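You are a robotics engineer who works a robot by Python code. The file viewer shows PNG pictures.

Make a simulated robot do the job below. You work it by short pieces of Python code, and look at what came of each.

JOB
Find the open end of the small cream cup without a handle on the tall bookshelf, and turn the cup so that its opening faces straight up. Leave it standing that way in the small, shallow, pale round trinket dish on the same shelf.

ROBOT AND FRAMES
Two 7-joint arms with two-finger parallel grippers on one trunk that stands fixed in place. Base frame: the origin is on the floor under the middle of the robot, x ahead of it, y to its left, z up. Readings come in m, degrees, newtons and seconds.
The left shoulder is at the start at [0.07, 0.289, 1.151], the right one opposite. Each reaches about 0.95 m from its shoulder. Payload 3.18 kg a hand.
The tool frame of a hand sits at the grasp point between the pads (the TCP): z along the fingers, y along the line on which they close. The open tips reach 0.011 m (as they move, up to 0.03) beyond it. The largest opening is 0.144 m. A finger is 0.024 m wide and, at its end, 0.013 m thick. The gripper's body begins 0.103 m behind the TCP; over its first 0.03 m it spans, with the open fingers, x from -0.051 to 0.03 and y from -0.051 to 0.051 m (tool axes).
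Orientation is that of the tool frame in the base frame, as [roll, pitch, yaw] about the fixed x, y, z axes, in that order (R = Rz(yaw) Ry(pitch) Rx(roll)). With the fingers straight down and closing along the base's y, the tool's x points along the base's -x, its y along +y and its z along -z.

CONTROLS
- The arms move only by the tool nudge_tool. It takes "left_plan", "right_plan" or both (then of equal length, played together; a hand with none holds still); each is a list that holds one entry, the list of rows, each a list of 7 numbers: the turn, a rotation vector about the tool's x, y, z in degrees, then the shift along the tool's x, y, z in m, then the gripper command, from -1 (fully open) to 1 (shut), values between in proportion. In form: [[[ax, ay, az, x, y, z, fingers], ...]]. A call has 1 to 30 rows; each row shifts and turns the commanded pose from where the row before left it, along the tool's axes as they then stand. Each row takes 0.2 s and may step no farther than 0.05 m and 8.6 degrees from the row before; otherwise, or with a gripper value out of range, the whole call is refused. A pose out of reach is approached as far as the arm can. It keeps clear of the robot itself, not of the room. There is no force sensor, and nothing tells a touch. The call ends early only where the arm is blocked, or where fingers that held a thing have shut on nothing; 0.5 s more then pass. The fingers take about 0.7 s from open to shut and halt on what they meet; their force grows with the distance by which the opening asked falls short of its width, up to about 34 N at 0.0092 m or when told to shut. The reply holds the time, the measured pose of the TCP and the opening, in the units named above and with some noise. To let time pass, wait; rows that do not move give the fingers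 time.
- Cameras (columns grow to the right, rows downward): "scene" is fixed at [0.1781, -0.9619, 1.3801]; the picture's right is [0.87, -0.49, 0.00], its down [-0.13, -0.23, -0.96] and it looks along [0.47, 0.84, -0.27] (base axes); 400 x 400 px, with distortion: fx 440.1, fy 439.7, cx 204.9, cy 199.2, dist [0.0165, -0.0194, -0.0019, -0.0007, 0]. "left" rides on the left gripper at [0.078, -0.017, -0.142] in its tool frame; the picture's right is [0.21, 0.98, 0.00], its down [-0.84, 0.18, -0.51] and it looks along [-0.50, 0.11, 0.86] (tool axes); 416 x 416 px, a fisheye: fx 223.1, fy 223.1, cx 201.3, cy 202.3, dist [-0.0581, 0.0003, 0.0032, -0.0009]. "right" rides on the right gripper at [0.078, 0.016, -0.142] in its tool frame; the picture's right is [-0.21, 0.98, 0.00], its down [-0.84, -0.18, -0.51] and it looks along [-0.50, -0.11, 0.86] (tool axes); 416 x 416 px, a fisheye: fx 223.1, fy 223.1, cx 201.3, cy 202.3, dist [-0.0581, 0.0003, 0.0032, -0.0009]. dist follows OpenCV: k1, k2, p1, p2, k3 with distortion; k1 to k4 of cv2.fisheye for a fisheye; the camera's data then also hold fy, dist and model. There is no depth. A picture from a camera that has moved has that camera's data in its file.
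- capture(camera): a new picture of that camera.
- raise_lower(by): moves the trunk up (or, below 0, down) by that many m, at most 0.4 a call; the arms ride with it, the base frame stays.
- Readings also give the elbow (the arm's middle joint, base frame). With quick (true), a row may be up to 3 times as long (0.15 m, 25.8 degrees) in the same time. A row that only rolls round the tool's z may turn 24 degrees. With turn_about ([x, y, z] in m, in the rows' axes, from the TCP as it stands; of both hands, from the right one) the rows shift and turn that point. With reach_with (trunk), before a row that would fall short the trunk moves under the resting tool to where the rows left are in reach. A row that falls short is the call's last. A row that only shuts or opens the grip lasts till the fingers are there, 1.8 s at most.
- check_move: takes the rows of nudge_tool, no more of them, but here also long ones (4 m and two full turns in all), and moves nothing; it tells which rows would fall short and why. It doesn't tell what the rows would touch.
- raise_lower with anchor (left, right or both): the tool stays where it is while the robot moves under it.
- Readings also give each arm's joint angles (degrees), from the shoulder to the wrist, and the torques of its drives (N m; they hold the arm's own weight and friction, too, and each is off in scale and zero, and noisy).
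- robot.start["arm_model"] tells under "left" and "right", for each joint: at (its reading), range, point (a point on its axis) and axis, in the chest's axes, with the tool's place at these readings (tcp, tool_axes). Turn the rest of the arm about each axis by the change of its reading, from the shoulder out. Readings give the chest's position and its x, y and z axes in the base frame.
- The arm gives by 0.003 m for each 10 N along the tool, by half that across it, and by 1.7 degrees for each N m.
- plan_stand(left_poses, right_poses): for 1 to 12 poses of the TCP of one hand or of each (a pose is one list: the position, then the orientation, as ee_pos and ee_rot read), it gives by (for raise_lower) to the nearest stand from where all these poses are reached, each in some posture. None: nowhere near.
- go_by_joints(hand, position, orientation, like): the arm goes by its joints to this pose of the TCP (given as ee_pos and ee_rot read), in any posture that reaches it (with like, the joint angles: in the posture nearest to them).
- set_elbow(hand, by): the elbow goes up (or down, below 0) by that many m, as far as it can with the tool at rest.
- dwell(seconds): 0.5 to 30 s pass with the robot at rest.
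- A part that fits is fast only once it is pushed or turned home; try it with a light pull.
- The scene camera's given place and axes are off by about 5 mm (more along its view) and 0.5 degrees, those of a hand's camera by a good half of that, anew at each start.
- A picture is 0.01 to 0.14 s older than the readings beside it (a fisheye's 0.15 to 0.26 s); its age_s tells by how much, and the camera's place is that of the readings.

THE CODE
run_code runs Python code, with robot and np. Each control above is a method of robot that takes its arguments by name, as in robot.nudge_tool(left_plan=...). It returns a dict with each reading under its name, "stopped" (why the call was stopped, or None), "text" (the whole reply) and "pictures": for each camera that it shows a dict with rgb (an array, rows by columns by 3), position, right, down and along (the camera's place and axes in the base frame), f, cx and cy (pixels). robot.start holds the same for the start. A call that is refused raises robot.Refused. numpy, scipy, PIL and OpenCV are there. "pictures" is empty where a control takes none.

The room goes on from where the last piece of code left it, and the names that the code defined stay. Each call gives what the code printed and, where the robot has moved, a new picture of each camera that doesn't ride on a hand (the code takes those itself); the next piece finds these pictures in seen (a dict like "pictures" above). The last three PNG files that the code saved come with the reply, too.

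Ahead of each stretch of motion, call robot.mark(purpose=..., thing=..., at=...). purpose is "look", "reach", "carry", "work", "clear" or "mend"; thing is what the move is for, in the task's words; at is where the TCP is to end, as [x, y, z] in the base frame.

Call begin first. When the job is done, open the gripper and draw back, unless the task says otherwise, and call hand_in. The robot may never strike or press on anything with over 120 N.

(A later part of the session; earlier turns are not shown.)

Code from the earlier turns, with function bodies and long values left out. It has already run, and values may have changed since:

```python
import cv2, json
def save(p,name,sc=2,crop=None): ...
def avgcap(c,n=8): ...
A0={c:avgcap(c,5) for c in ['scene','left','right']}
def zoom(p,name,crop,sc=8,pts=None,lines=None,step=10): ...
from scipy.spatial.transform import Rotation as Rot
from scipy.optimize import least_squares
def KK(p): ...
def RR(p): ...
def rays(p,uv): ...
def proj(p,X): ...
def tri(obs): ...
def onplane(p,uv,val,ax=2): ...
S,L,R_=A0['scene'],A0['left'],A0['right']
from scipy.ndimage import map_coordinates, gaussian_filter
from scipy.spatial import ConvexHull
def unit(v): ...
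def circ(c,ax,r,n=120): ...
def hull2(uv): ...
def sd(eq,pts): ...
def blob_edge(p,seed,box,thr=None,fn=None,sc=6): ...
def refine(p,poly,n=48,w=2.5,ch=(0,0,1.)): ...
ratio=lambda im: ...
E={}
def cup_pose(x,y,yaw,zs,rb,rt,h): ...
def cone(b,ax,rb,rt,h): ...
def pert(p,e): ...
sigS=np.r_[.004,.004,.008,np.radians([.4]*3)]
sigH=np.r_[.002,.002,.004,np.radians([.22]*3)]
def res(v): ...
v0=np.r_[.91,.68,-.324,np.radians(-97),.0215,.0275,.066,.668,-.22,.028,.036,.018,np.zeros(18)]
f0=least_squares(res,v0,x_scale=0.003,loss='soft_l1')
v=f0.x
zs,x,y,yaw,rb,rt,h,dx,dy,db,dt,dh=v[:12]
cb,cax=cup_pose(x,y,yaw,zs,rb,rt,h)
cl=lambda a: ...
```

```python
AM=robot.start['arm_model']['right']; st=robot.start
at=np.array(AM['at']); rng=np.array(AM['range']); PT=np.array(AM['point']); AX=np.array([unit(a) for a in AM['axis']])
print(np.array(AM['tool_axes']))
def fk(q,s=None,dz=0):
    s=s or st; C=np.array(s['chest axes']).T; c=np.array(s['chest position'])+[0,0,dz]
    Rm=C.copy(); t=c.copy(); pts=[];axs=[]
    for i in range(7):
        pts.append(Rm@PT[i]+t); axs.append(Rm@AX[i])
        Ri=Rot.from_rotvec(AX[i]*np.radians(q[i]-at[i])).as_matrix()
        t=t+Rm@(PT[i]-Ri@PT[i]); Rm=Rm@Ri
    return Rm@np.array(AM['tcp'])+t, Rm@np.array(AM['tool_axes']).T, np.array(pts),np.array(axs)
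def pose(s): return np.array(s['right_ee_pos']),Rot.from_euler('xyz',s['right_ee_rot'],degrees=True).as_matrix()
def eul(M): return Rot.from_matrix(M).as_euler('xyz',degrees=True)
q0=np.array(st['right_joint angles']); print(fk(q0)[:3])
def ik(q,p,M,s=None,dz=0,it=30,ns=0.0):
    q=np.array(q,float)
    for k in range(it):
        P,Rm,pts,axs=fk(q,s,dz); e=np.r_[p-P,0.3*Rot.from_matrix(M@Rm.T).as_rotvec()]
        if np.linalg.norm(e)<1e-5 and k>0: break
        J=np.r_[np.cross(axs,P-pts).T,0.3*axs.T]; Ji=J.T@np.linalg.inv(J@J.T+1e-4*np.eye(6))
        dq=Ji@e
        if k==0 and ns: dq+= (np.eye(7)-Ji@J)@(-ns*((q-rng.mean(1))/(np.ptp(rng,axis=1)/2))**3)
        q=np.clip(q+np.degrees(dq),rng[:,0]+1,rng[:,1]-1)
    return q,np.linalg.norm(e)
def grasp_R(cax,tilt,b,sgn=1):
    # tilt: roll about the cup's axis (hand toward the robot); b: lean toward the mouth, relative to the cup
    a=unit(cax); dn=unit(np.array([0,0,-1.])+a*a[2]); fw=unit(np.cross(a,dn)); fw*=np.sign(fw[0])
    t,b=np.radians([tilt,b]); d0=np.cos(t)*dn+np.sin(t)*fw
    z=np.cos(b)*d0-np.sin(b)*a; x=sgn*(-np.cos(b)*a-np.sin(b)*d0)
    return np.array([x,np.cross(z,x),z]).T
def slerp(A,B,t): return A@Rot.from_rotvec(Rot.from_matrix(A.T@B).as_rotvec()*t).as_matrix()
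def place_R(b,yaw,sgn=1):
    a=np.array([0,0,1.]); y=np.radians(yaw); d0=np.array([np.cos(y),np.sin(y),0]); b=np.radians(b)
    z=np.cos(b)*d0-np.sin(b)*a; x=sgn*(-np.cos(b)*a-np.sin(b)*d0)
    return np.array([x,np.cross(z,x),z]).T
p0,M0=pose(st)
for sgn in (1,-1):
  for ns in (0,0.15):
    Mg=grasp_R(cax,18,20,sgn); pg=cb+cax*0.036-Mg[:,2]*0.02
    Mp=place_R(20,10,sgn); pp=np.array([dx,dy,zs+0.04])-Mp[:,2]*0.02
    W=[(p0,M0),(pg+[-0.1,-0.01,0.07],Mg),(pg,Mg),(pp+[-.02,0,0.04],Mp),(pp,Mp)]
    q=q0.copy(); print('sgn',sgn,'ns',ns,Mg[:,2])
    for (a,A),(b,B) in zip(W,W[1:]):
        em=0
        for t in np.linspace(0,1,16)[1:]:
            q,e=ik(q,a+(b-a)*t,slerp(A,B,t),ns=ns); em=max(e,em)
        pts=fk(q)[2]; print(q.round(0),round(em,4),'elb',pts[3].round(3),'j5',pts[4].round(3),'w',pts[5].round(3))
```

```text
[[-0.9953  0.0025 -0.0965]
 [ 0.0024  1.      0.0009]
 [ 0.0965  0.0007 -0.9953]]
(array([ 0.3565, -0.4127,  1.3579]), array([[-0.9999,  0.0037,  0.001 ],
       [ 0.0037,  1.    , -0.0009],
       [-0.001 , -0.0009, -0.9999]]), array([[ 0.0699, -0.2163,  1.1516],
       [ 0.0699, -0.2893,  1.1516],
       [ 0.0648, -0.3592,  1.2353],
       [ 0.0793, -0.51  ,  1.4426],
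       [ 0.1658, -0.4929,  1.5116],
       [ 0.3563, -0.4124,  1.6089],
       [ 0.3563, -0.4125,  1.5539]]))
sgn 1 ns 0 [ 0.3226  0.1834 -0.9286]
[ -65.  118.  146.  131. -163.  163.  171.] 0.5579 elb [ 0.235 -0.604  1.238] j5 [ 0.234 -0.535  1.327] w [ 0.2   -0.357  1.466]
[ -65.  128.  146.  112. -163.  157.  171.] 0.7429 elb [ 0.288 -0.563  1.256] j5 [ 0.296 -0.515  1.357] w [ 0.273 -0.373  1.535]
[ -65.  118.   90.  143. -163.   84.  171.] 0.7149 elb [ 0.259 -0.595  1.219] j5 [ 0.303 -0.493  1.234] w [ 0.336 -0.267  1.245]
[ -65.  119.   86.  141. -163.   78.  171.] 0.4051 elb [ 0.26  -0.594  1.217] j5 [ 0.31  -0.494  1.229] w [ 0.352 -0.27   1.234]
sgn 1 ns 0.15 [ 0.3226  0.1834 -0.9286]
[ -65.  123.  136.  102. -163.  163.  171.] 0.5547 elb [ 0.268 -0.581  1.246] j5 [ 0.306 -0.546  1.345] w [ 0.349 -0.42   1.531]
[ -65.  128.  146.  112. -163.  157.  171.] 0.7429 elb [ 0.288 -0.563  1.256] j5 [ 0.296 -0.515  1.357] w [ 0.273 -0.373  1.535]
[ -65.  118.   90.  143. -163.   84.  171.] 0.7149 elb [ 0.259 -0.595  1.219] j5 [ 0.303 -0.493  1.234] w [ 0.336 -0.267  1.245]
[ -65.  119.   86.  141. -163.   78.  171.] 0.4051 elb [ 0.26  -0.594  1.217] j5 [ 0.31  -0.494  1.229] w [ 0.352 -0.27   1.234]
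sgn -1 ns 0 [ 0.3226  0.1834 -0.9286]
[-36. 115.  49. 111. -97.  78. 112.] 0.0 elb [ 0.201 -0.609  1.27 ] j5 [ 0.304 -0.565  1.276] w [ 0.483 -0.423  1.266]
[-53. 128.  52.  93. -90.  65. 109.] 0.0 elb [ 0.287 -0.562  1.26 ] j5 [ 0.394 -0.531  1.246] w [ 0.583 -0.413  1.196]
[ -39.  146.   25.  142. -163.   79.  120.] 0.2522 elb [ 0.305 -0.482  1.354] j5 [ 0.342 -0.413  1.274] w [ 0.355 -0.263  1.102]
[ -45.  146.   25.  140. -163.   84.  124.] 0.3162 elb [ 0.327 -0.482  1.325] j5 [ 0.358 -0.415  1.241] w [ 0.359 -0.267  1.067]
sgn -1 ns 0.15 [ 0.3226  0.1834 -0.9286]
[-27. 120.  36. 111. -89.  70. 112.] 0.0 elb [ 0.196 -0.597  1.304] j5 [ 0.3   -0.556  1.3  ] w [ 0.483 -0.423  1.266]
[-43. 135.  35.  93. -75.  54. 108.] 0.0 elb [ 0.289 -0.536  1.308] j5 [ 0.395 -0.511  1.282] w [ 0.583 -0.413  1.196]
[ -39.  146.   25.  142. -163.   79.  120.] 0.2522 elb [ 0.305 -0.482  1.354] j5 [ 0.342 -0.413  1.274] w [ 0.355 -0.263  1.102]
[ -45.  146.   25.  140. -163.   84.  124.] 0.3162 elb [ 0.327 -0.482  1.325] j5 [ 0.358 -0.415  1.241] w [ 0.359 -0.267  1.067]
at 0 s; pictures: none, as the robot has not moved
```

```python
def rows_from(poses,start,grips):
    p,M=start; out=[]
    for (a,A),g in zip(poses,grips):
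        out.append([*np.degrees(Rot.from_matrix(M.T@A).as_rotvec()),*(M.T@(a-p)),float(g)]); p,M=a,A
    return [[float(x) for x in r] for r in out]
gcmd=lambda w:float(np.clip(1-2*w/0.144,-1,1))
for b_,yaw_ in [(18,40),(18,50),(18,60)]:
    Mg=grasp_R(cax,18,b_,-1); pg=cb+cax*0.036-Mg[:,2]*0.02
    Mp=place_R(b_,yaw_,-1); pp=np.array([dx,dy,zs+0.04])-Mp[:,2]*0.02
    W=[(p0,M0),(pg+[-0.1,-0.01,0.06],Mg),(pg,Mg),(pg+[-0.015,0,0.025],Mg),(pp+[-.0,0,0.04],Mp),(pp,Mp),(pp-Mp[:,2]*0.1,Mp)]
    for ns in (0,0.15):
        q=q0.copy(); print('b',b_,'yaw',yaw_,'ns',ns,Mg[:,2])
        for (a,A),(b,B) in zip(W,W[1:]):
            em=0;m6=999
            for t in np.linspace(0,1,16)[1:]:
                q,e=ik(q,a+(b-a)*t,slerp(A,B,t),ns=ns); em=max(e,em); m6=min(m6,abs(q[5]))
            pts=fk(q)[2]; print(q.round(0),round(em,4),round(m6),'elb',pts[3].round(3),'w',pts[5].round(3))
    print(robot.check_move(right_plan=[rows_from(W[1:],W[0],[0]*9)])['text'])
```

```text
b 18 yaw 40 ns 0 [ 0.3208  0.1492 -0.9353]
[-37. 116.  48. 112. -99.  78. 114.] 0.0 78 elb [ 0.206 -0.606  1.272] w [ 0.483 -0.413  1.258]
[-53. 129.  52.  93. -93.  66. 111.] 0.0 66 elb [ 0.291 -0.558  1.264] w [ 0.583 -0.403  1.198]
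[-49. 127.  51.  96. -93.  69. 111.] 0.0 66 elb [ 0.276 -0.565  1.274] w [ 0.568 -0.403  1.223]
[ -65.  112.   64.  119. -163.   12.   70.] 0.0828 12 elb [ 0.226 -0.617  1.193] w [ 0.467 -0.387  1.137]
[ -65.  108.   73.  122. -163.   12.   73.] 0.2132 12 elb [ 0.206 -0.626  1.19 ] w [ 0.448 -0.391  1.183]
[ -50.   97.   39.  127. -156.    5.   57.] 0.2027 5 elb [ 0.138 -0.648  1.169] w [ 0.393 -0.448  1.073]
b 18 yaw 40 ns 0.15 [ 0.3208  0.1492 -0.9353]
[-28. 121.  36. 112. -91.  70. 115.] 0.0 70 elb [ 0.202 -0.593  1.306] w [ 0.483 -0.413  1.258]
[-43. 136.  35.  93. -77.  55. 110.] 0.0 55 elb [ 0.292 -0.531  1.311] w [ 0.583 -0.403  1.198]
[-37. 136.  31.  96. -74.  55. 109.] 0.0 55 elb [ 0.276 -0.53   1.334] w [ 0.568 -0.403  1.223]
[ -65.  112.   64.  119. -163.   12.   70.] 0.0828 12 elb [ 0.226 -0.617  1.193] w [ 0.467 -0.387  1.137]
[ -65.  108.   73.  122. -163.   12.   73.] 0.2132 12 elb [ 0.206 -0.626  1.19 ] w [ 0.448 -0.391  1.183]
[ -53.   97.   42.  127. -150.    5.   52.] 0.2027 5 elb [ 0.137 -0.648  1.166] w [ 0.393 -0.448  1.073]
right hand would fall short: row 4, 5, 6 (row 4: joint 1, 5 at its end (1 is at the shoulder); short by 0.02 m and 20.0 degrees; another posture of the arm reaches the last pose; with reach_with the robot looks for a place from which the rows are in reach)
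b 18 yaw 50 ns 0 [ 0.3208  0.1492 -0.9353]
[-37. 116.  48. 112. -99.  78. 114.] 0.0 78 elb [ 0.206 -0.606  1.272] w [ 0.483 -0.413  1.258]
[-53. 129.  52.  93. -93.  66. 111.] 0.0 66 elb [ 0.291 -0.558  1.264] w [ 0.583 -0.403  1.198]
[-49. 127.  51.  96. -93.  69. 111.] 0.0 66 elb [ 0.276 -0.565  1.274] w [ 0.568 -0.403  1.223]
[ -64.  115.   53.  110. -163.   -9.   77.] 0.0 1 elb [ 0.242 -0.608  1.195] w [ 0.497 -0.419  1.082]
[ -65.  118.   47.  109. -123.  -13.   37.] 0.0076 9 elb [ 0.257 -0.6    1.195] w [ 0.497 -0.419  1.043]
[ -33.  110.   15.  116. -137.  -21.   56.] 0.0 13 elb [ 0.174 -0.629  1.235] w [ 0.436 -0.491  1.073]
b 18 yaw 50 ns 0.15 [ 0.3208  0.1492 -0.9353]
[-28. 121.  36. 112. -91.  70. 115.] 0.0 70 elb [ 0.202 -0.593  1.306] w [ 0.483 -0.413  1.258]
[-43. 136.  35.  93. -77.  55. 110.] 0.0 55 elb [ 0.292 -0.531  1.311] w [ 0.583 -0.403  1.198]
[-37. 136.  31.  96. -74.  55. 109.] 0.0 55 elb [ 0.276 -0.53   1.334] w [ 0.568 -0.403  1.223]
[ -64.  115.   52.  110. -160.   -9.   74.] 0.0 1 elb [ 0.243 -0.608  1.198] w [ 0.497 -0.419  1.082]
[ -58.  122.   37.  109. -106.  -19.   27.] 0.0 9 elb [ 0.268 -0.588  1.222] w [ 0.497 -0.419  1.042]
[ -29.  122.    2.  116. -107.  -34.   38.] 0.0 20 elb [ 0.204 -0.598  1.294] w [ 0.436 -0.491  1.073]
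every row is in reach
b 18 yaw 60 ns 0 [ 0.3208  0.1492 -0.9353]
[-37. 116.  48. 112. -99.  78. 114.] 0.0 78 elb [ 0.206 -0.606  1.272] w [ 0.483 -0.413  1.258]
[-53. 129.  52.  93. -93.  66. 111.] 0.0 66 elb [ 0.291 -0.558  1.264] w [ 0.583 -0.403  1.198]
[-49. 127.  51.  96. -93.  69. 111.] 0.0 66 elb [ 0.276 -0.565  1.274] w [ 0.568 -0.403  1.223]
[ -57.  122.   41.  101. -148.  -29.   73.] 0.0 3 elb [ 0.265 -0.588  1.227] w [ 0.534 -0.444  1.082]
[ -65.  121.   45.   99. -146.  -29.   67.] 0.0 29 elb [ 0.274 -0.588  1.202] w [ 0.534 -0.444  1.042]
[ -47.  110.   30.  103. -156.  -39.   80.] 0.0 30 elb [ 0.197 -0.626  1.216] w [ 0.486 -0.527  1.073]
b 18 yaw 60 ns 0.15 [ 0.3208  0.1492 -0.9353]
[-28. 121.  36. 112. -91.  70. 115.] 0.0 70 elb [ 0.202 -0.593  1.306] w [ 0.483 -0.413  1.258]
[-43. 136.  35.  93. -77.  55. 110.] 0.0 55 elb [ 0.292 -0.531  1.311] w [ 0.583 -0.403  1.198]
[-37. 136.  31.  96. -74.  55. 109.] 0.0 55 elb [ 0.276 -0.53   1.334] w [ 0.568 -0.403  1.223]
[ -56.  122.   39.  101. -145.  -30.   71.] 0.0 3 elb [ 0.267 -0.586  1.233] w [ 0.534 -0.444  1.082]
[ -52.  133.   22.   99. -112.  -41.   48.] 0.0 31 elb [ 0.303 -0.546  1.266] w [ 0.534 -0.444  1.042]
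[ -36.  130.    2.  103. -114.  -53.   56.] 0.0 42 elb [ 0.246 -0.569  1.307] w [ 0.486 -0.527  1.073]
every row is in reach
at 0 s; pictures: scene
```

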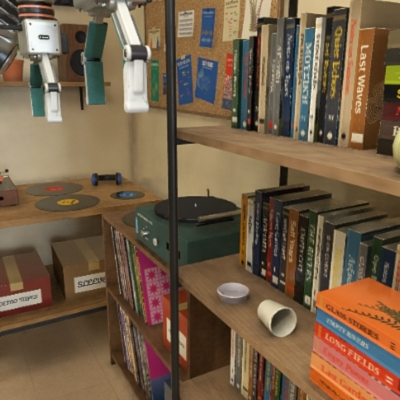

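```python
gc=cb+cax*0.036
for dz in (-0.14,-0.2):
  for b_,yaw_ in [(18,10),(18,25),(18,40),(18,55)]:
    Mg=grasp_R(cax,20,b_,-1); pg=gc-Mg[:,2]*0.022
    Ma=grasp_R(cax,40,b_,-1); pa=gc-Ma[:,2]*0.10
    Mp=place_R(b_,yaw_,-1); pp=np.array([dx,dy,zs+0.04])-Mp[:,2]*0.022
    W=[(p0+[0,0,dz],M0),(pa,Ma),(pg,Mg),(pp+[-.0,0,0.04],Mp),(pp,Mp),(pp-Mp[:,2]*0.1,Mp)]
    for ns in (0.03,):
        q=q0.copy(); print('dz',dz,'b',b_,'yaw',yaw_)
        for (a,A),(b,B) in zip(W,W[1:]):
            em=0;m6=999
            for t in np.linspace(0,1,16)[1:]:
                q,e=ik(q,a+(b-a)*t,slerp(A,B,t),ns=ns,dz=dz); em=max(e,em); m6=min(m6,abs(q[5]))
            pts=fk(q,dz=dz)[2]; print(q.round(0),round(em,4),round(m6),'elb',pts[3].round(3),'w',pts[5].round(3))
print(robot.plan_stand(right_poses=[[*map(float,a),*map(float,eul(A))] for a,A in W[1:]])['text'])
```

```text
dz -0.14 b 18 yaw 10
[ -24.  116.   50.  112. -104.   73.  116.] 0.0 73 elb [ 0.178 -0.604  1.161] w [ 0.446 -0.406  1.211]
[-37. 133.  48.  88. -84.  78. 102.] 0.0 73 elb [ 0.266 -0.54   1.192] w [ 0.574 -0.403  1.197]
[ -31.  135.   41.  132. -163.   60.   93.] 0.0327 57 elb [ 0.249 -0.532  1.218] w [ 0.406 -0.266  1.083]
[ -38.  133.   43.  134. -163.   65.   93.] 0.0868 62 elb [ 0.27  -0.54   1.187] w [ 0.402 -0.264  1.044]
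[ -23.  125.   38.  143. -163.   70.   88.] 0.0857 66 elb [ 0.198 -0.577  1.197] w [ 0.342 -0.292  1.087]
dz -0.14 b 18 yaw 25
[ -24.  116.   50.  112. -104.   73.  116.] 0.0 73 elb [ 0.178 -0.604  1.161] w [ 0.446 -0.406  1.211]
[-37. 133.  48.  88. -84.  78. 102.] 0.0 73 elb [ 0.266 -0.54   1.192] w [ 0.574 -0.403  1.197]
[ -30.  124.   39.  127. -163.   33.   86.] 0.0 33 elb [ 0.219 -0.579  1.177] w [ 0.428 -0.331  1.083]
[ -54.  116.   60.  128. -163.   41.   70.] 0.0016 34 elb [ 0.236 -0.604  1.092] w [ 0.428 -0.331  1.043]
[ -36.  100.   53.  142. -148.   44.   53.] 0.0 41 elb [ 0.142 -0.643  1.064] w [ 0.341 -0.371  1.074]
dz -0.14 b 18 yaw 40
[ -24.  116.   50.  112. -104.   73.  116.] 0.0 73 elb [ 0.178 -0.604  1.161] w [ 0.446 -0.406  1.211]
[-37. 133.  48.  88. -84.  78. 102.] 0.0 73 elb [ 0.266 -0.54   1.192] w [ 0.574 -0.403  1.197]
[ -29.  122.   33.  118. -132.    4.   62.] 0.0 4 elb [ 0.207 -0.59   1.167] w [ 0.464 -0.388  1.083]
[ -43.  116.   45.  119. -135.    9.   54.] 0.0 5 elb [ 0.218 -0.607  1.115] w [ 0.464 -0.388  1.043]
[   1.  120.   -1.  128. -117.   -8.   50.] 0.0 0 elb [ 0.115 -0.604  1.191] w [ 0.391 -0.449  1.074]
dz -0.14 b 18 yaw 55
[ -24.  116.   50.  112. -104.   73.  116.] 0.0 73 elb [ 0.178 -0.604  1.161] w [ 0.446 -0.406  1.211]
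[-37. 133.  48.  88. -84.  78. 102.] 0.0 73 elb [ 0.266 -0.54   1.192] w [ 0.574 -0.403  1.197]
[-64. 113.  75. 106. -50.  31. -50.] 0.0 18 elb [ 0.229 -0.614  1.064] w [ 0.514 -0.434  1.083]
[-63. 113.  69. 107. -41.  26. -59.] 0.0 26 elb [ 0.229 -0.614  1.061] w [ 0.514 -0.434  1.043]
[-49. 100.  60. 110. -43.  39. -64.] 0.0 26 elb [ 0.15  -0.644  1.05 ] w [ 0.459 -0.512  1.074]
dz -0.2 b 18 yaw 10
[ -21.  120.   53.  106. -100.   79.  109.] 0.0 79 elb [ 0.179 -0.592  1.125] w [ 0.446 -0.406  1.211]
[-34. 136.  50.  81. -83.  86.  96.] 0.0 79 elb [ 0.263 -0.526  1.153] w [ 0.574 -0.403  1.197]
[ -21.  137.   39.  128. -154.   52.   90.] 0.0 52 elb [ 0.216 -0.521  1.193] w [ 0.407 -0.266  1.083]
[ -29.  134.   42.  131. -163.   58.   90.] 0.0026 53 elb [ 0.241 -0.535  1.162] w [ 0.407 -0.266  1.043]
[ -14.  125.   41.  143. -154.   65.   81.] 0.0188 59 elb [ 0.167 -0.576  1.156] w [ 0.322 -0.286  1.08 ]
dz -0.2 b 18 yaw 25
[ -21.  120.   53.  106. -100.   79.  109.] 0.0 79 elb [ 0.179 -0.592  1.125] w [ 0.446 -0.406  1.211]
[-34. 136.  50.  81. -83.  86.  96.] 0.0 79 elb [ 0.263 -0.526  1.153] w [ 0.574 -0.403  1.197]
[ -25.  125.   42.  124. -142.   32.   71.] 0.0 32 elb [ 0.202 -0.577  1.134] w [ 0.428 -0.331  1.083]
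[ -33.  121.   46.  127. -152.   35.   73.] 0.0 32 elb [ 0.217 -0.589  1.1  ] w [ 0.428 -0.331  1.043]
[ -11.  107.   36.  138. -134.   41.   52.] 0.0 36 elb [ 0.129 -0.633  1.06 ] w [ 0.341 -0.371  1.074]
dz -0.2 b 18 yaw 40
[ -21.  120.   53.  106. -100.   79.  109.] 0.0 79 elb [ 0.179 -0.592  1.125] w [ 0.446 -0.406  1.211]
[-34. 136.  50.  81. -83.  86.  96.] 0.0 79 elb [ 0.263 -0.526  1.153] w [ 0.574 -0.403  1.197]
[-30. 119.  45. 116. -84.  16.  10.] 0.0 16 elb [ 0.2   -0.598  1.097] w [ 0.464 -0.388  1.083]
[-30. 120.  39. 118. -99.   9.  27.] 0.0 9 elb [ 0.204 -0.596  1.098] w [ 0.464 -0.388  1.043]
[-13. 100.  35. 125. -82.  29.  -5.] 0.0 9 elb [ 0.121 -0.644  1.022] w [ 0.391 -0.449  1.074]
dz -0.2 b 18 yaw 55
[ -21.  120.   53.  106. -100.   79.  109.] 0.0 79 elb [ 0.179 -0.592  1.125] w [ 0.446 -0.406  1.211]
[-34. 136.  50.  81. -83.  86.  96.] 0.0 79 elb [ 0.263 -0.526  1.153] w [ 0.574 -0.403  1.197]
[-57. 114.  76. 103. -52.  37. -45.] 0.0 29 elb [ 0.231 -0.609  1.027] w [ 0.514 -0.434  1.083]
[-56. 114.  69. 105. -45.  31. -51.] 0.0 31 elb [ 0.227 -0.611  1.024] w [ 0.514 -0.434  1.043]
[-42. 102.  62. 108. -47.  45. -57.] 0.0 32 elb [ 0.154 -0.64   1.008] w [ 0.459 -0.512  1.074]
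by: 0.0
at 0 s; pictures: scene
```

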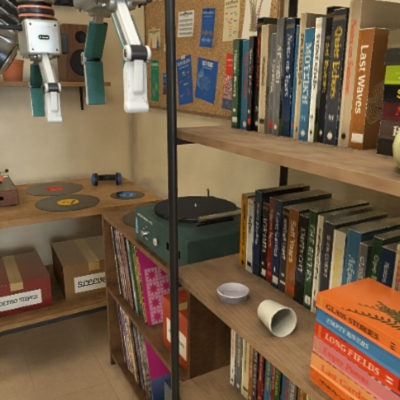

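```python
robot.mark(purpose="reach",thing="small cream cup",at=[float(x) for x in pg])
r=robot.raise_lower(by=-0.2); print(r['text'],r['stopped']); last=r
A1={c:avgcap(c,5) for c in ['scene','left','right']}; s1=r
save(A1['right'],'b.png'); save(A1['left'],'c.png'); zoom(A1['scene'],'a.png',(0,0,260,310),3,step=20)
```

```text
time: 1.6
left_ee_pos: [0.3606, -0.0426, 1.222]
left_ee_rot: [180.0, -3.5, -179.9]
left_gripper_width: 0.1439
left_joint angles: [156.1, 2.1, -80.3, 78.0, -89.7, 136.3, -142.3]
left_joint torques: [14.75, 7.11, 6.11, -5.8, 0.08, -0.06, -0.03]
left_elbow: [0.346, 0.2718, 1.3524]
left hand out of reach, approached as far as the arm can: row 1 (row 1: the arm would meet the robot's body; short by 0.124 m and 0.0 degrees)
right_ee_pos: [0.3541, -0.4128, 1.2834]
right_ee_rot: [179.7, 0.4, 179.8]
right_gripper_width: 0.1441
right_joint angles: [27.5, 139.0, 28.3, 90.8, -102.3, 158.9, 135.0]
right_joint torques: [6.28, 6.48, 5.93, -5.1, -0.13, -0.11, 0.15]
right_elbow: [0.0864, -0.5159, 1.3583]
trunk travel left (down, up): [-0.157, 0.212]
chest position: [0.0898, -0.0003, 1.0786]
chest axes: [[0.9569, -0.0001, -0.2906], [0.0001, 1.0, 0.0], [0.2906, -0.0001, 0.9569]]
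the left hand was carried 0.021 m aside None
at 2 s; pictures: scene, b.png, c.png, a.png
```

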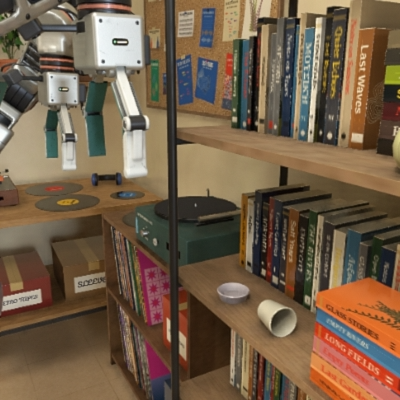

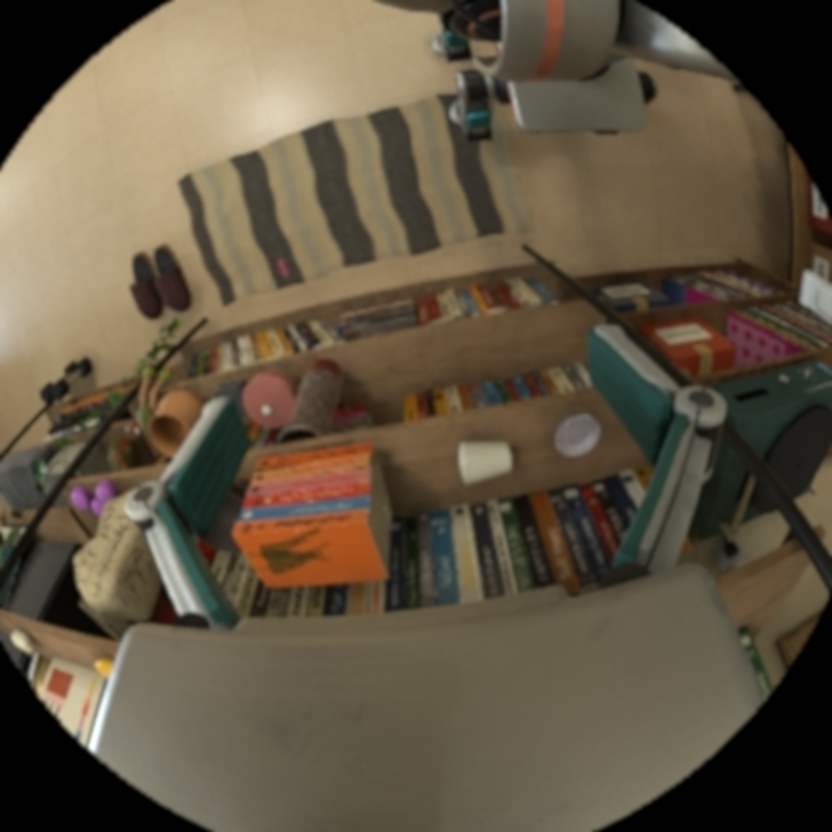

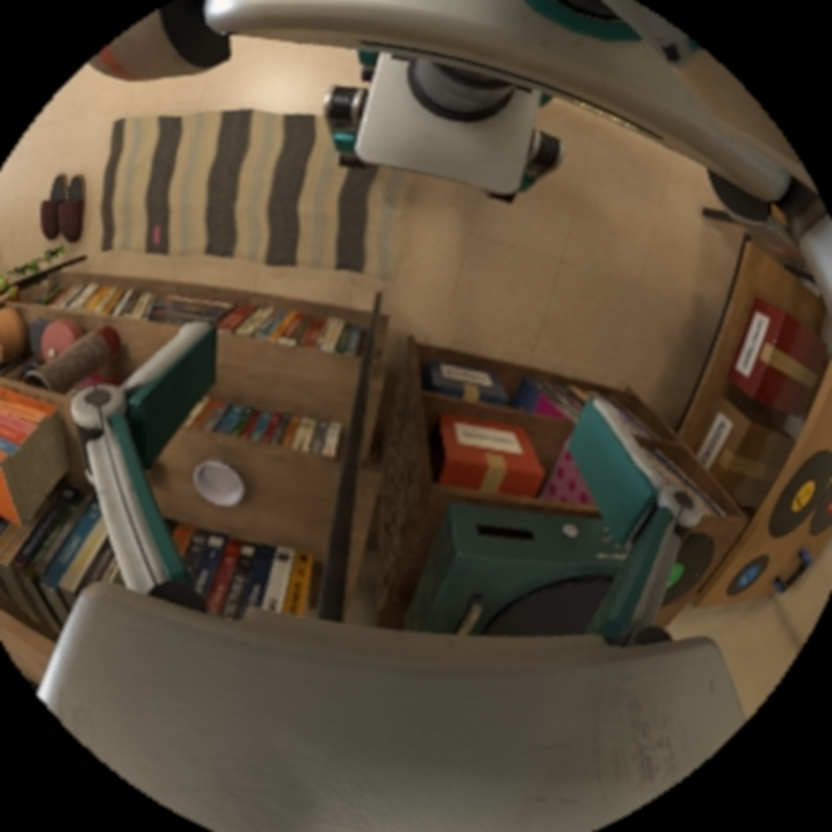

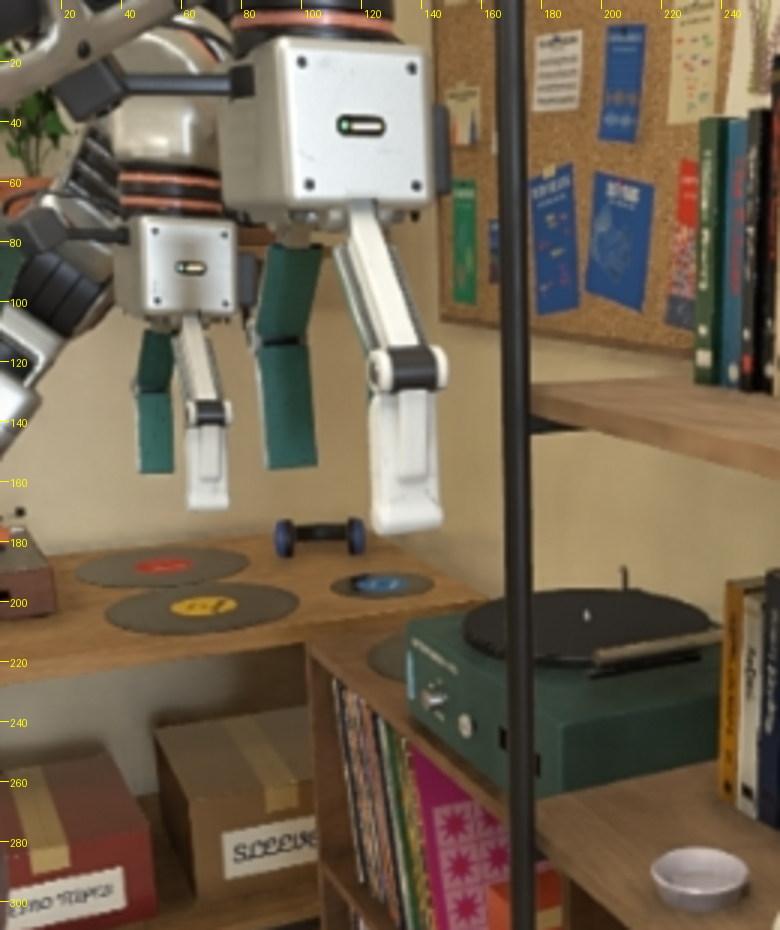

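```python
p1,M1=pose(last); q1=np.array(last['right_joint angles'])
print(fk(q1,last)[0],p1)
for b_,yaw_ in [(18,25),(18,45),(18,55),(18,62),(14,55)]:
    Mg=grasp_R(cax,20,b_,-1); pg=gc-Mg[:,2]*0.022
    Ma=grasp_R(cax,40,b_,-1); pa=gc-Ma[:,2]*0.10
    Mp=place_R(b_,yaw_,-1); pp=np.array([dx,dy,zs+0.04])-Mp[:,2]*0.022
    W=[(p1,M1),(pa,Ma),(pg,Mg),(pp+[-.0,0,0.04],Mp),(pp,Mp),(pp-Mp[:,2]*0.1,Mp)]
    for ns in (0.0,0.1):
        q=q1.copy(); print('b',b_,'yaw',yaw_,ns)
        for (a,A),(b,B) in zip(W,W[1:]):
            em=0;m6=999
            for t in np.linspace(0,1,16)[1:]:
                q,e=ik(q,a+(b-a)*t,slerp(A,B,t),s=last,ns=ns); em=max(e,em); m6=min(m6,abs(q[5]))
            pts=fk(q,last)[2]; print(q.round(0),round(em,4),round(m6),'elb',pts[3].round(3),'w',pts[5].round(3))
    print(robot.check_move(right_plan=[rows_from(W[1:],W[0],[0]*9)])['text'])
```

```text
[ 0.3539 -0.4128  1.2835] [ 0.3541 -0.4128  1.2834]
b 18 yaw 25 0.0
[ -13.  108.   47.  124. -114.   73.  122.] 0.0 73 elb [ 0.195 -0.628  1.178] w [ 0.446 -0.406  1.211]
[-28. 125.  49. 101. -93.  74. 111.] 0.0 71 elb [ 0.284 -0.575  1.218] w [ 0.574 -0.403  1.197]
[ -58.  110.   75.  136. -163.   48.   62.] 0.0263 48 elb [ 0.257 -0.621  1.105] w [ 0.427 -0.331  1.083]
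[ -65.  110.   78.  136. -163.   48.   66.] 0.0573 48 elb [ 0.259 -0.621  1.088] w [ 0.426 -0.33   1.057]
[ -65.   91.   82.  143. -163.   46.   55.] 0.0746 46 elb [ 0.148 -0.652  1.074] w [ 0.37  -0.398  1.074]
b 18 yaw 25 0.1
[  -6.  111.   38.  124. -111.   68.  124.] 0.0 68 elb [ 0.188 -0.623  1.198] w [ 0.446 -0.406  1.211]
[-22. 129.  39. 101. -85.  67. 111.] 0.0 65 elb [ 0.28  -0.56   1.248] w [ 0.574 -0.403  1.197]
[ -57.  110.   75.  136. -163.   48.   63.] 0.0265 48 elb [ 0.257 -0.621  1.106] w [ 0.427 -0.331  1.083]
[ -65.  110.   78.  136. -163.   48.   66.] 0.0573 48 elb [ 0.259 -0.621  1.088] w [ 0.426 -0.33   1.057]
[ -58.   91.   75.  143. -163.   46.   55.] 0.0747 46 elb [ 0.148 -0.652  1.075] w [ 0.37  -0.398  1.074]
right hand would fall short: row 4, 5 (row 4: joint 1, 5 at its end (1 is at the shoulder); short by 0.039 m and 0.0 degrees; the last pose is in reach with the trunk moved by 0.05 m; with reach_with the robot looks for a place from which the rows are in reach)
b 18 yaw 45 0.0
[ -13.  108.   47.  124. -114.   73.  122.] 0.0 73 elb [ 0.195 -0.628  1.178] w [ 0.446 -0.406  1.211]
[-28. 125.  49. 101. -93.  74. 111.] 0.0 71 elb [ 0.284 -0.575  1.218] w [ 0.574 -0.403  1.197]
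[ -23.  114.   33.  123. -148.    1.   68.] 0.0 1 elb [ 0.234 -0.615  1.179] w [ 0.479 -0.405  1.083]
[ -38.  110.   44.  123. -153.    4.   65.] 0.0 1 elb [ 0.24  -0.623  1.138] w [ 0.479 -0.405  1.043]
[  17.  110.  -11.  130. -149.  -10.   70.] 0.0 0 elb [ 0.14  -0.633  1.191] w [ 0.412 -0.472  1.074]
b 18 yaw 45 0.1
[  -6.  111.   38.  124. -111.   68.  124.] 0.0 68 elb [ 0.188 -0.623  1.198] w [ 0.446 -0.406  1.211]
[-22. 129.  39. 101. -85.  67. 111.] 0.0 65 elb [ 0.28  -0.56   1.248] w [ 0.574 -0.403  1.197]
[ -23.  114.   33.  123. -153.    1.   73.] 0.0 1 elb [ 0.234 -0.615  1.18 ] w [ 0.479 -0.405  1.083]
[ -41.  109.   48.  123. -133.    5.   44.] 0.0 1 elb [ 0.239 -0.626  1.129] w [ 0.479 -0.405  1.043]
[  12.  119.  -12.  130. -112.  -19.   40.] 0.0 0 elb [ 0.153 -0.611  1.239] w [ 0.412 -0.472  1.074]
every row is in reach
b 18 yaw 55 0.0
[ -13.  108.   47.  124. -114.   73.  122.] 0.0 73 elb [ 0.195 -0.628  1.178] w [ 0.446 -0.406  1.211]
[-28. 125.  49. 101. -93.  74. 111.] 0.0 71 elb [ 0.284 -0.575  1.218] w [ 0.574 -0.403  1.197]
[ -14.  130.   12.  115. -114.  -30.   54.] 0.0 6 elb [ 0.259 -0.564  1.262] w [ 0.514 -0.434  1.083]
[ -21.  127.   16.  115. -113.  -28.   46.] 0.0 28 elb [ 0.272 -0.575  1.232] w [ 0.514 -0.434  1.043]
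[   2.  126.   -9.  118. -122.  -40.   61.] 0.0 29 elb [ 0.193 -0.587  1.266] w [ 0.459 -0.512  1.074]
b 18 yaw 55 0.1
[  -6.  111.   38.  124. -111.   68.  124.] 0.0 68 elb [ 0.188 -0.623  1.198] w [ 0.446 -0.406  1.211]
[-22. 129.  39. 101. -85.  67. 111.] 0.0 65 elb [ 0.28  -0.56   1.248] w [ 0.574 -0.403  1.197]
[ -18.  123.   20.  115. -132.  -23.   65.] 0.0 3 elb [ 0.251 -0.588  1.228] w [ 0.514 -0.434  1.083]
[ -22.  126.   17.  115. -115.  -27.   48.] 0.0 23 elb [ 0.27  -0.579  1.226] w [ 0.514 -0.434  1.043]
[   1.  128.  -10.  118. -118.  -43.   58.] 0.0 28 elb [ 0.198 -0.579  1.276] w [ 0.459 -0.512  1.074]
every row is in reach
b 18 yaw 62 0.0
[ -13.  108.   47.  124. -114.   73.  122.] 0.0 73 elb [ 0.195 -0.628  1.178] w [ 0.446 -0.406  1.211]
[-28. 125.  49. 101. -93.  74. 111.] 0.0 71 elb [ 0.284 -0.575  1.218] w [ 0.574 -0.403  1.197]
[-63. 108.  79. 108. -40.  35. -69.] 0.0 13 elb [ 0.252 -0.624  1.093] w [ 0.541 -0.45   1.083]
[-65. 109.  75. 108. -33.  31. -78.] 0.0 31 elb [ 0.255 -0.624  1.086] w [ 0.541 -0.45   1.043]
[-60.  96.  76. 109. -38.  47. -82.] 0.0 32 elb [ 0.178 -0.647  1.081] w [ 0.496 -0.534  1.074]
b 18 yaw 62 0.1
[  -6.  111.   38.  124. -111.   68.  124.] 0.0 68 elb [ 0.188 -0.623  1.198] w [ 0.446 -0.406  1.211]
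[-22. 129.  39. 101. -85.  67. 111.] 0.0 65 elb [ 0.28  -0.56   1.248] w [ 0.574 -0.403  1.197]
[ -17.  133.   11.  108. -119.  -42.   64.] 0.0 8 elb [ 0.276 -0.549  1.267] w [ 0.541 -0.45   1.083]
[ -22.  133.   11.  108. -114.  -43.   56.] 0.0 42 elb [ 0.294 -0.549  1.25 ] w [ 0.541 -0.45   1.043]
[  -6.  131.   -7.  109. -120.  -56.   67.] 0.0 44 elb [ 0.229 -0.567  1.277] w [ 0.496 -0.534  1.074]
every row is in reach
b 14 yaw 55 0.0
[ -14.  112.   48.  126. -118.   75.  127.] 0.0 75 elb [ 0.207 -0.619  1.196] w [ 0.446 -0.381  1.214]
[-28. 127.  50. 101. -97.  76. 114.] 0.0 74 elb [ 0.292 -0.566  1.225] w [ 0.575 -0.384  1.2  ]
[ -28.  114.   33.  115. -148.  -19.   73.] 0.0 1 elb [ 0.243 -0.614  1.171] w [ 0.511 -0.438  1.065]
[ -38.  112.   40.  115. -147.  -18.   66.] 0.0 18 elb [ 0.251 -0.618  1.143] w [ 0.511 -0.438  1.025]
[   4.  103.   -0.  118. -163.  -30.   86.] 0.0 19 elb [ 0.158 -0.643  1.147] w [ 0.455 -0.518  1.049]
b 14 yaw 55 0.1
[  -7.  115.   39.  126. -114.   70.  129.] 0.0 70 elb [ 0.199 -0.612  1.218] w [ 0.446 -0.381  1.214]
[-22. 131.  40. 101. -89.  69. 114.] 0.0 68 elb [ 0.287 -0.551  1.254] w [ 0.575 -0.384  1.2  ]
[ -29.  114.   34.  115. -151.  -19.   75.] 0.0 1 elb [ 0.243 -0.615  1.168] w [ 0.511 -0.438  1.065]
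[ -29.  119.   26.  115. -122.  -24.   48.] 0.0 19 elb [ 0.262 -0.602  1.182] w [ 0.511 -0.438  1.025]
[   0.  121.   -9.  118. -120.  -42.   56.] 0.0 25 elb [ 0.192 -0.602  1.242] w [ 0.455 -0.518  1.049]
every row is in reach
at 2 s; pictures: scene
```

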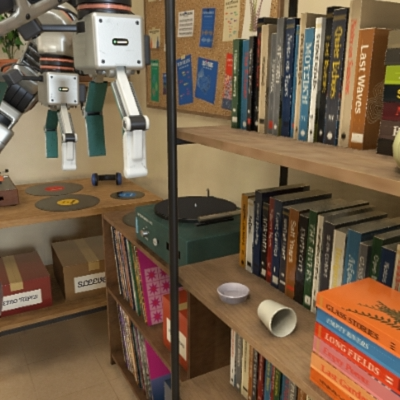

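```python
def sample(fn,dl=0.03,da=7.0,nmin=3,ramp=0.25):
    ss=np.linspace(0,1,201); ps=[fn(s) for s in ss]
    c=[max(np.linalg.norm(b[0]-a[0])/dl,np.degrees(Rot.from_matrix(a[1].T@b[1]).magnitude())/da) for a,b in zip(ps,ps[1:])]
    c=np.r_[0,np.cumsum(c)]; n=max(nmin,int(np.ceil(c[-1]/(1-ramp))))
    tt=np.linspace(0,1,1001); vv=np.minimum(1,np.minimum(tt,1-tt)/ramp); u=np.cumsum(vv); u/=u[-1]
    s=np.interp(np.interp(np.arange(1,n+1)/n,tt,u)*c[-1],c,ss)
    return [fn(x) for x in s],s
def show(r):
    print('\n'.join(l for l in r['text'].split('\n') if not l.startswith('left_')),'| stopped:',r['stopped'])
B=18
Ma=grasp_R(cax,38,B,-1); pa=gc-Ma[:,2]*0.095
poses,s=sample(lambda t:(p1+(pa-p1)*t,slerp(M1,Ma,t)),dl=0.035,da=7.8,ramp=0.2)
rows=rows_from(poses,(p1,M1),[gcmd(0.144+(0.074-0.144)*min(1,x*1.3)) for x in s])
print(len(rows),pa,eul(Ma)); ck=robot.check_move(right_plan=[rows])['text']; print(ck)
if 'every row' in ck:
    robot.mark(purpose="reach",thing="small cream cup",at=[float(x) for x in pa])
    last=robot.nudge_tool(right_plan=[rows]); show(last); s2=last
    A2={c:avgcap(c,6) for c in ['scene','left','right']}
    save(A2['scene'],'a.png'); save(A2['right'],'b.png'); save(A2['left'],'c.png')
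```

```text
16 [ 0.6121 -0.3747  1.0186] [-141.9724    7.2542  -87.8269]
every row is in reach
time: 5.2
right_ee_pos: [0.6129, -0.3743, 1.0158]
right_ee_rot: [-142.2, 7.1, -87.7]
right_gripper_width: 0.074
right_joint angles: [-13.9, 110.1, 46.7, 122.1, -111.4, 72.1, 121.1]
right_joint torques: [17.46, 7.72, 11.98, -2.83, -0.7, -0.55, 0.15]
right_elbow: [0.2046, -0.6245, 1.1857]
right joints allow a turn about the tool's z of: [50.0, -300.0]
trunk travel left (down, up): [-0.157, 0.212]
chest position: [0.0909, -0.0009, 1.0781]
chest axes: [[0.9562, 0.0, -0.2927], [0.0, 1.0, 0.0001], [0.2927, -0.0001, 0.9562]] | stopped: None
at 5 s; pictures: scene, a.png, b.png, c.png
```

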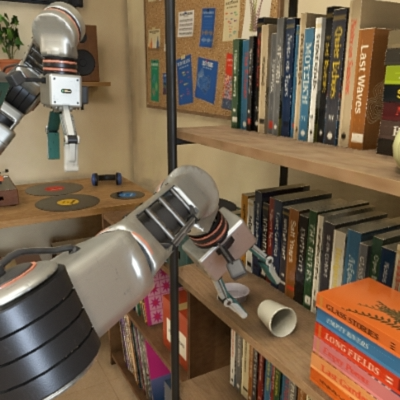

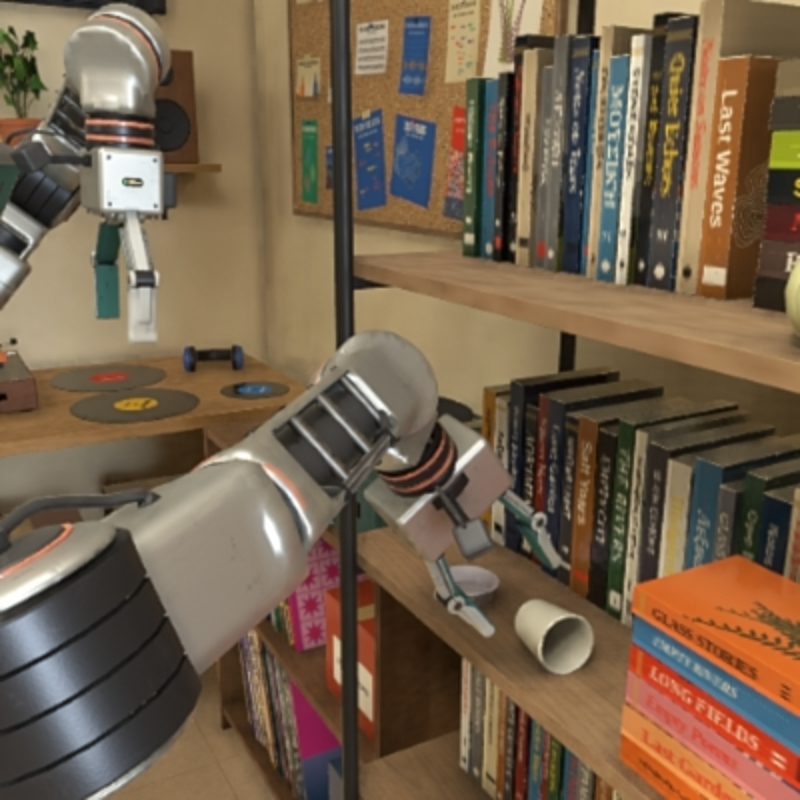

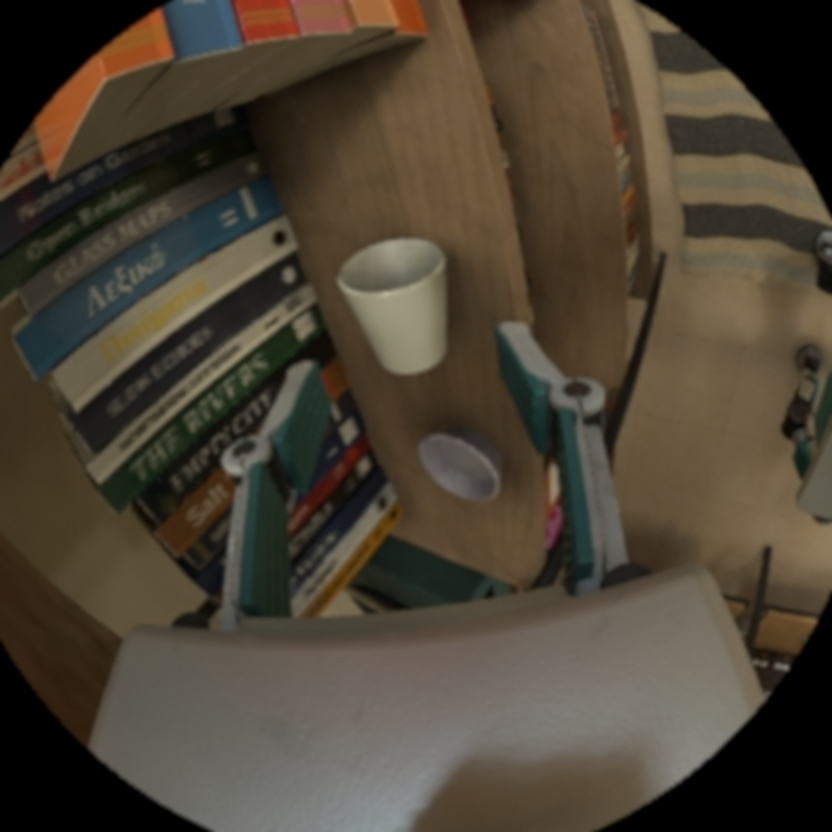

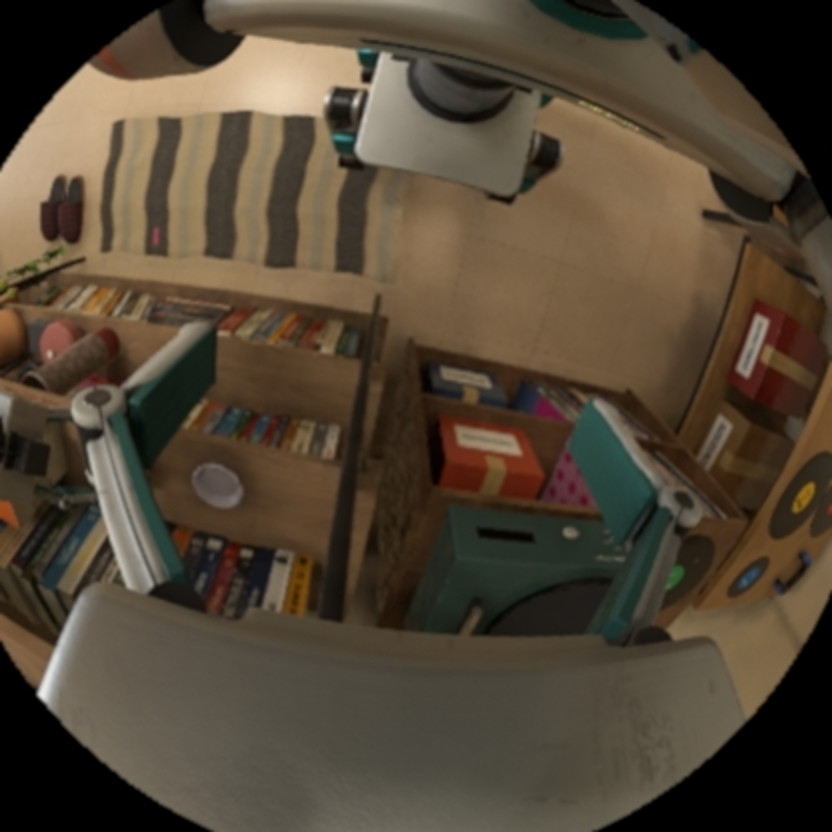

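```python
p2,M2=pose(s2)
def finger_lines(p,M,w,tip):
    out=[]
    for sg in (1,-1):
        c=np.array([[-.012,sg*w/2,tip-.05],[-.012,sg*w/2,tip],[.012,sg*w/2,tip],[.012,sg*w/2,tip-.05]]); out.append(p+c@M.T)
        c=np.array([[-.012,sg*w/2,tip],[-.012,sg*(w/2+.013),tip],[.012,sg*(w/2+.013),tip],[.012,sg*w/2,tip]]); out.append(p+c@M.T)
    return out
Sx=pert(A2['scene'],v[12:18]); wr=p2-M2[:,2]*0.251
zoom(A2['scene'],'a.png',(150,150,320,345),5,pts=proj(Sx,[wr]),lines=[proj(Sx,l) for l in finger_lines(p2,M2,0.074,0.028)]+[cl(proj(Sx,circ(wr,wr-Sx['position'],0.045)))])
Rx_=A2['right']
zoom(Rx_,'b.png',(110,100,310,270),5,lines=[proj(Rx_,l) for l in finger_lines(p2,M2,0.074,0.028)]+[cl(proj(Rx_,c)) for c in [circ(cb,cax,rb),circ(cb+cax*h,cax,rt),circ([dx,dy,zs+dh],[0,0,1],dt)]])
zoom(Rx_,'c.png',(195,200,265,260),12)
```

```text
at 5 s; pictures: a.png, b.png, c.png
```

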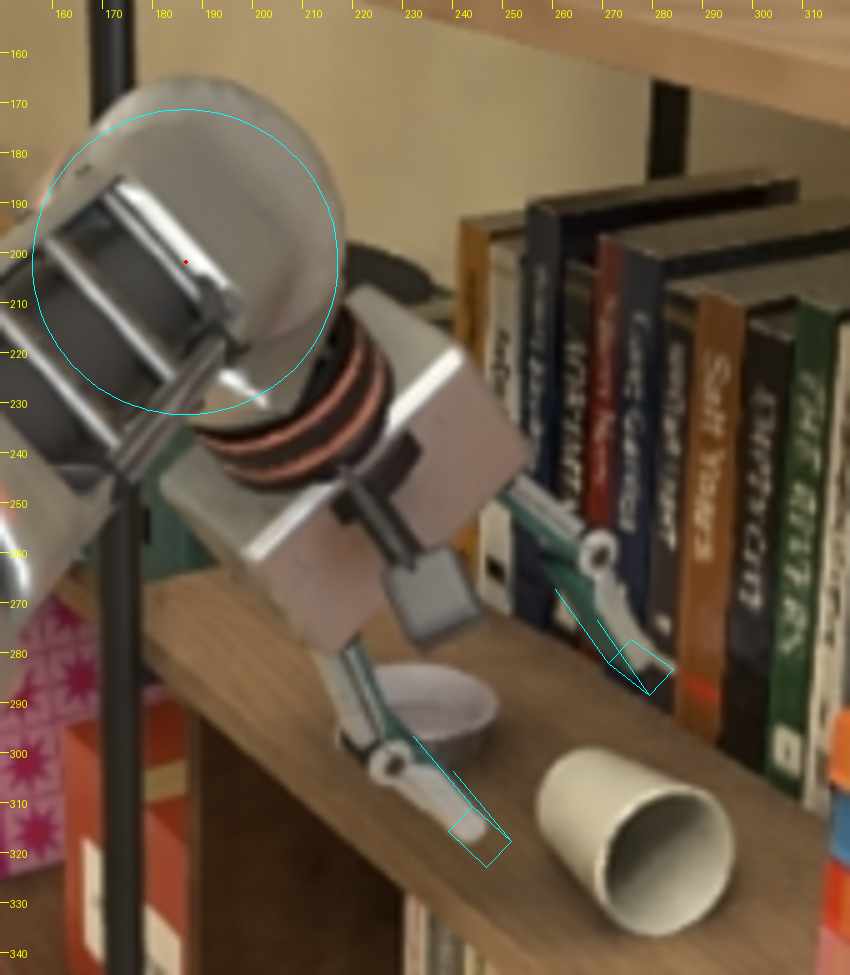

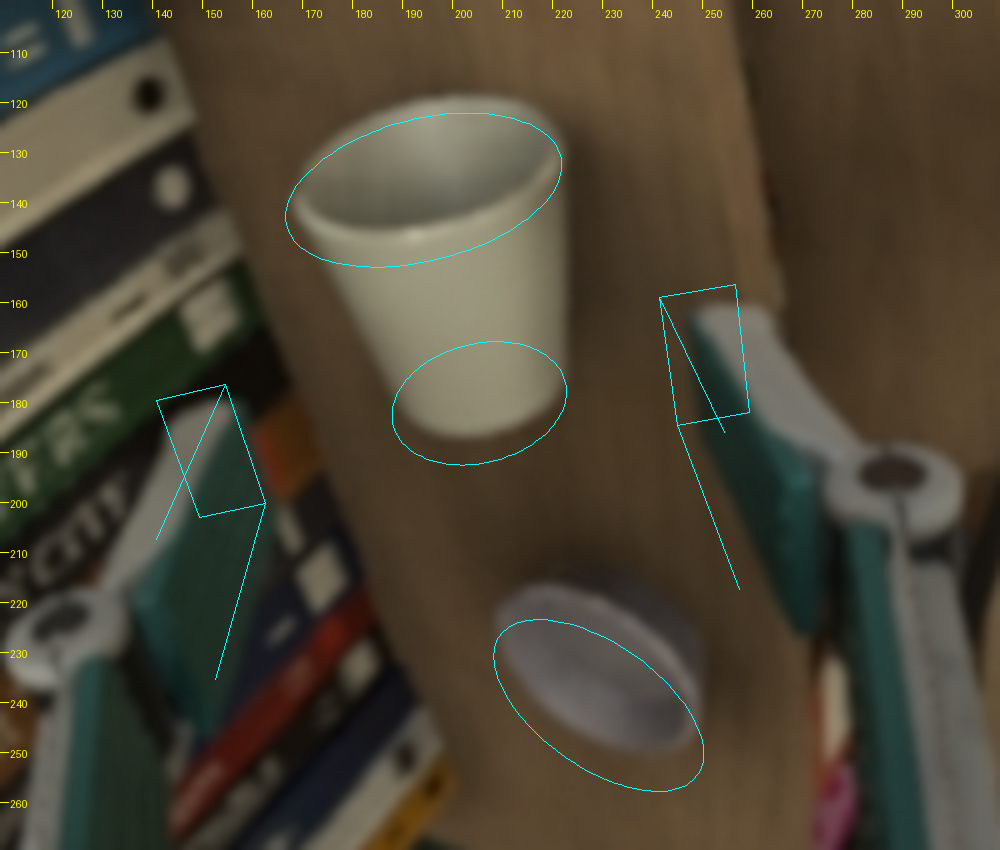

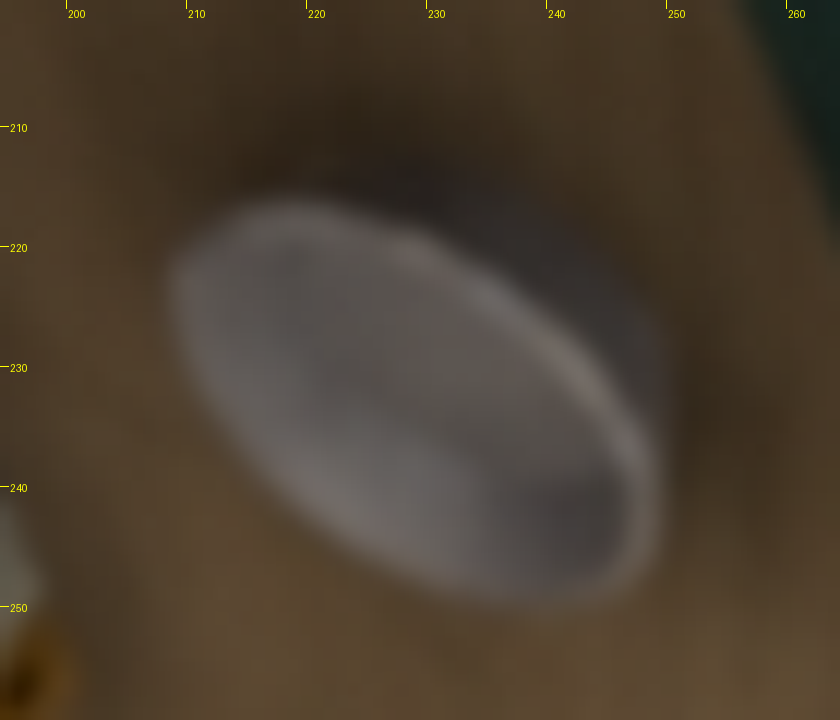

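```python
zoom(A1['right'],'a.png',(40,150,400,350),3,step=20,lines=[proj(A1['right'],l) for l in finger_lines(p1,M1,0.144,0.011)])
zoom(A1['scene'],'b.png',(30,100,160,190),8,lines=[proj(A1['scene'],l) for l in finger_lines(p1,M1,0.144,0.011)]+[proj(A1['scene'],l) for l in finger_lines(np.array(s1['left_ee_pos']),Rot.from_euler('xyz',s1['left_ee_rot'],degrees=True).as_matrix(),0.144,0.011)])
zoom(A2['right'],'c.png',(0,0,310,300),4,step=20)
for A,(p,M) in [(A0,(p0,M0)),(A1,(p1,M1)),(A2,(p2,M2))]:
    print(M.T@(A['right']['position']-p),(M.T@RR(A['right'])).T.ravel())
print([robot.capture(camera='right')['pictures']['right']['position'] for i in range(4)])
```

```text
[ 0.0784  0.0175 -0.1436] [-0.2088  0.9779 -0.0005 -0.8439 -0.1805 -0.5053 -0.4943 -0.1051  0.8629]
[ 0.0781  0.018  -0.1427] [-0.2088  0.978   0.0014 -0.8427 -0.1792 -0.5077 -0.4963 -0.1072  0.8615]
[ 0.0769  0.0177 -0.1428] [-0.211   0.9775  0.0006 -0.8425 -0.1816 -0.5071 -0.4956 -0.1075  0.8619]
[array([ 0.5151, -0.4672,  1.1075]), array([ 0.5151, -0.4672,  1.1075]), array([ 0.5151, -0.4672,  1.1075]), array([ 0.5151, -0.4672,  1.1075])]
at 5 s; pictures: a.png, b.png, c.png
```

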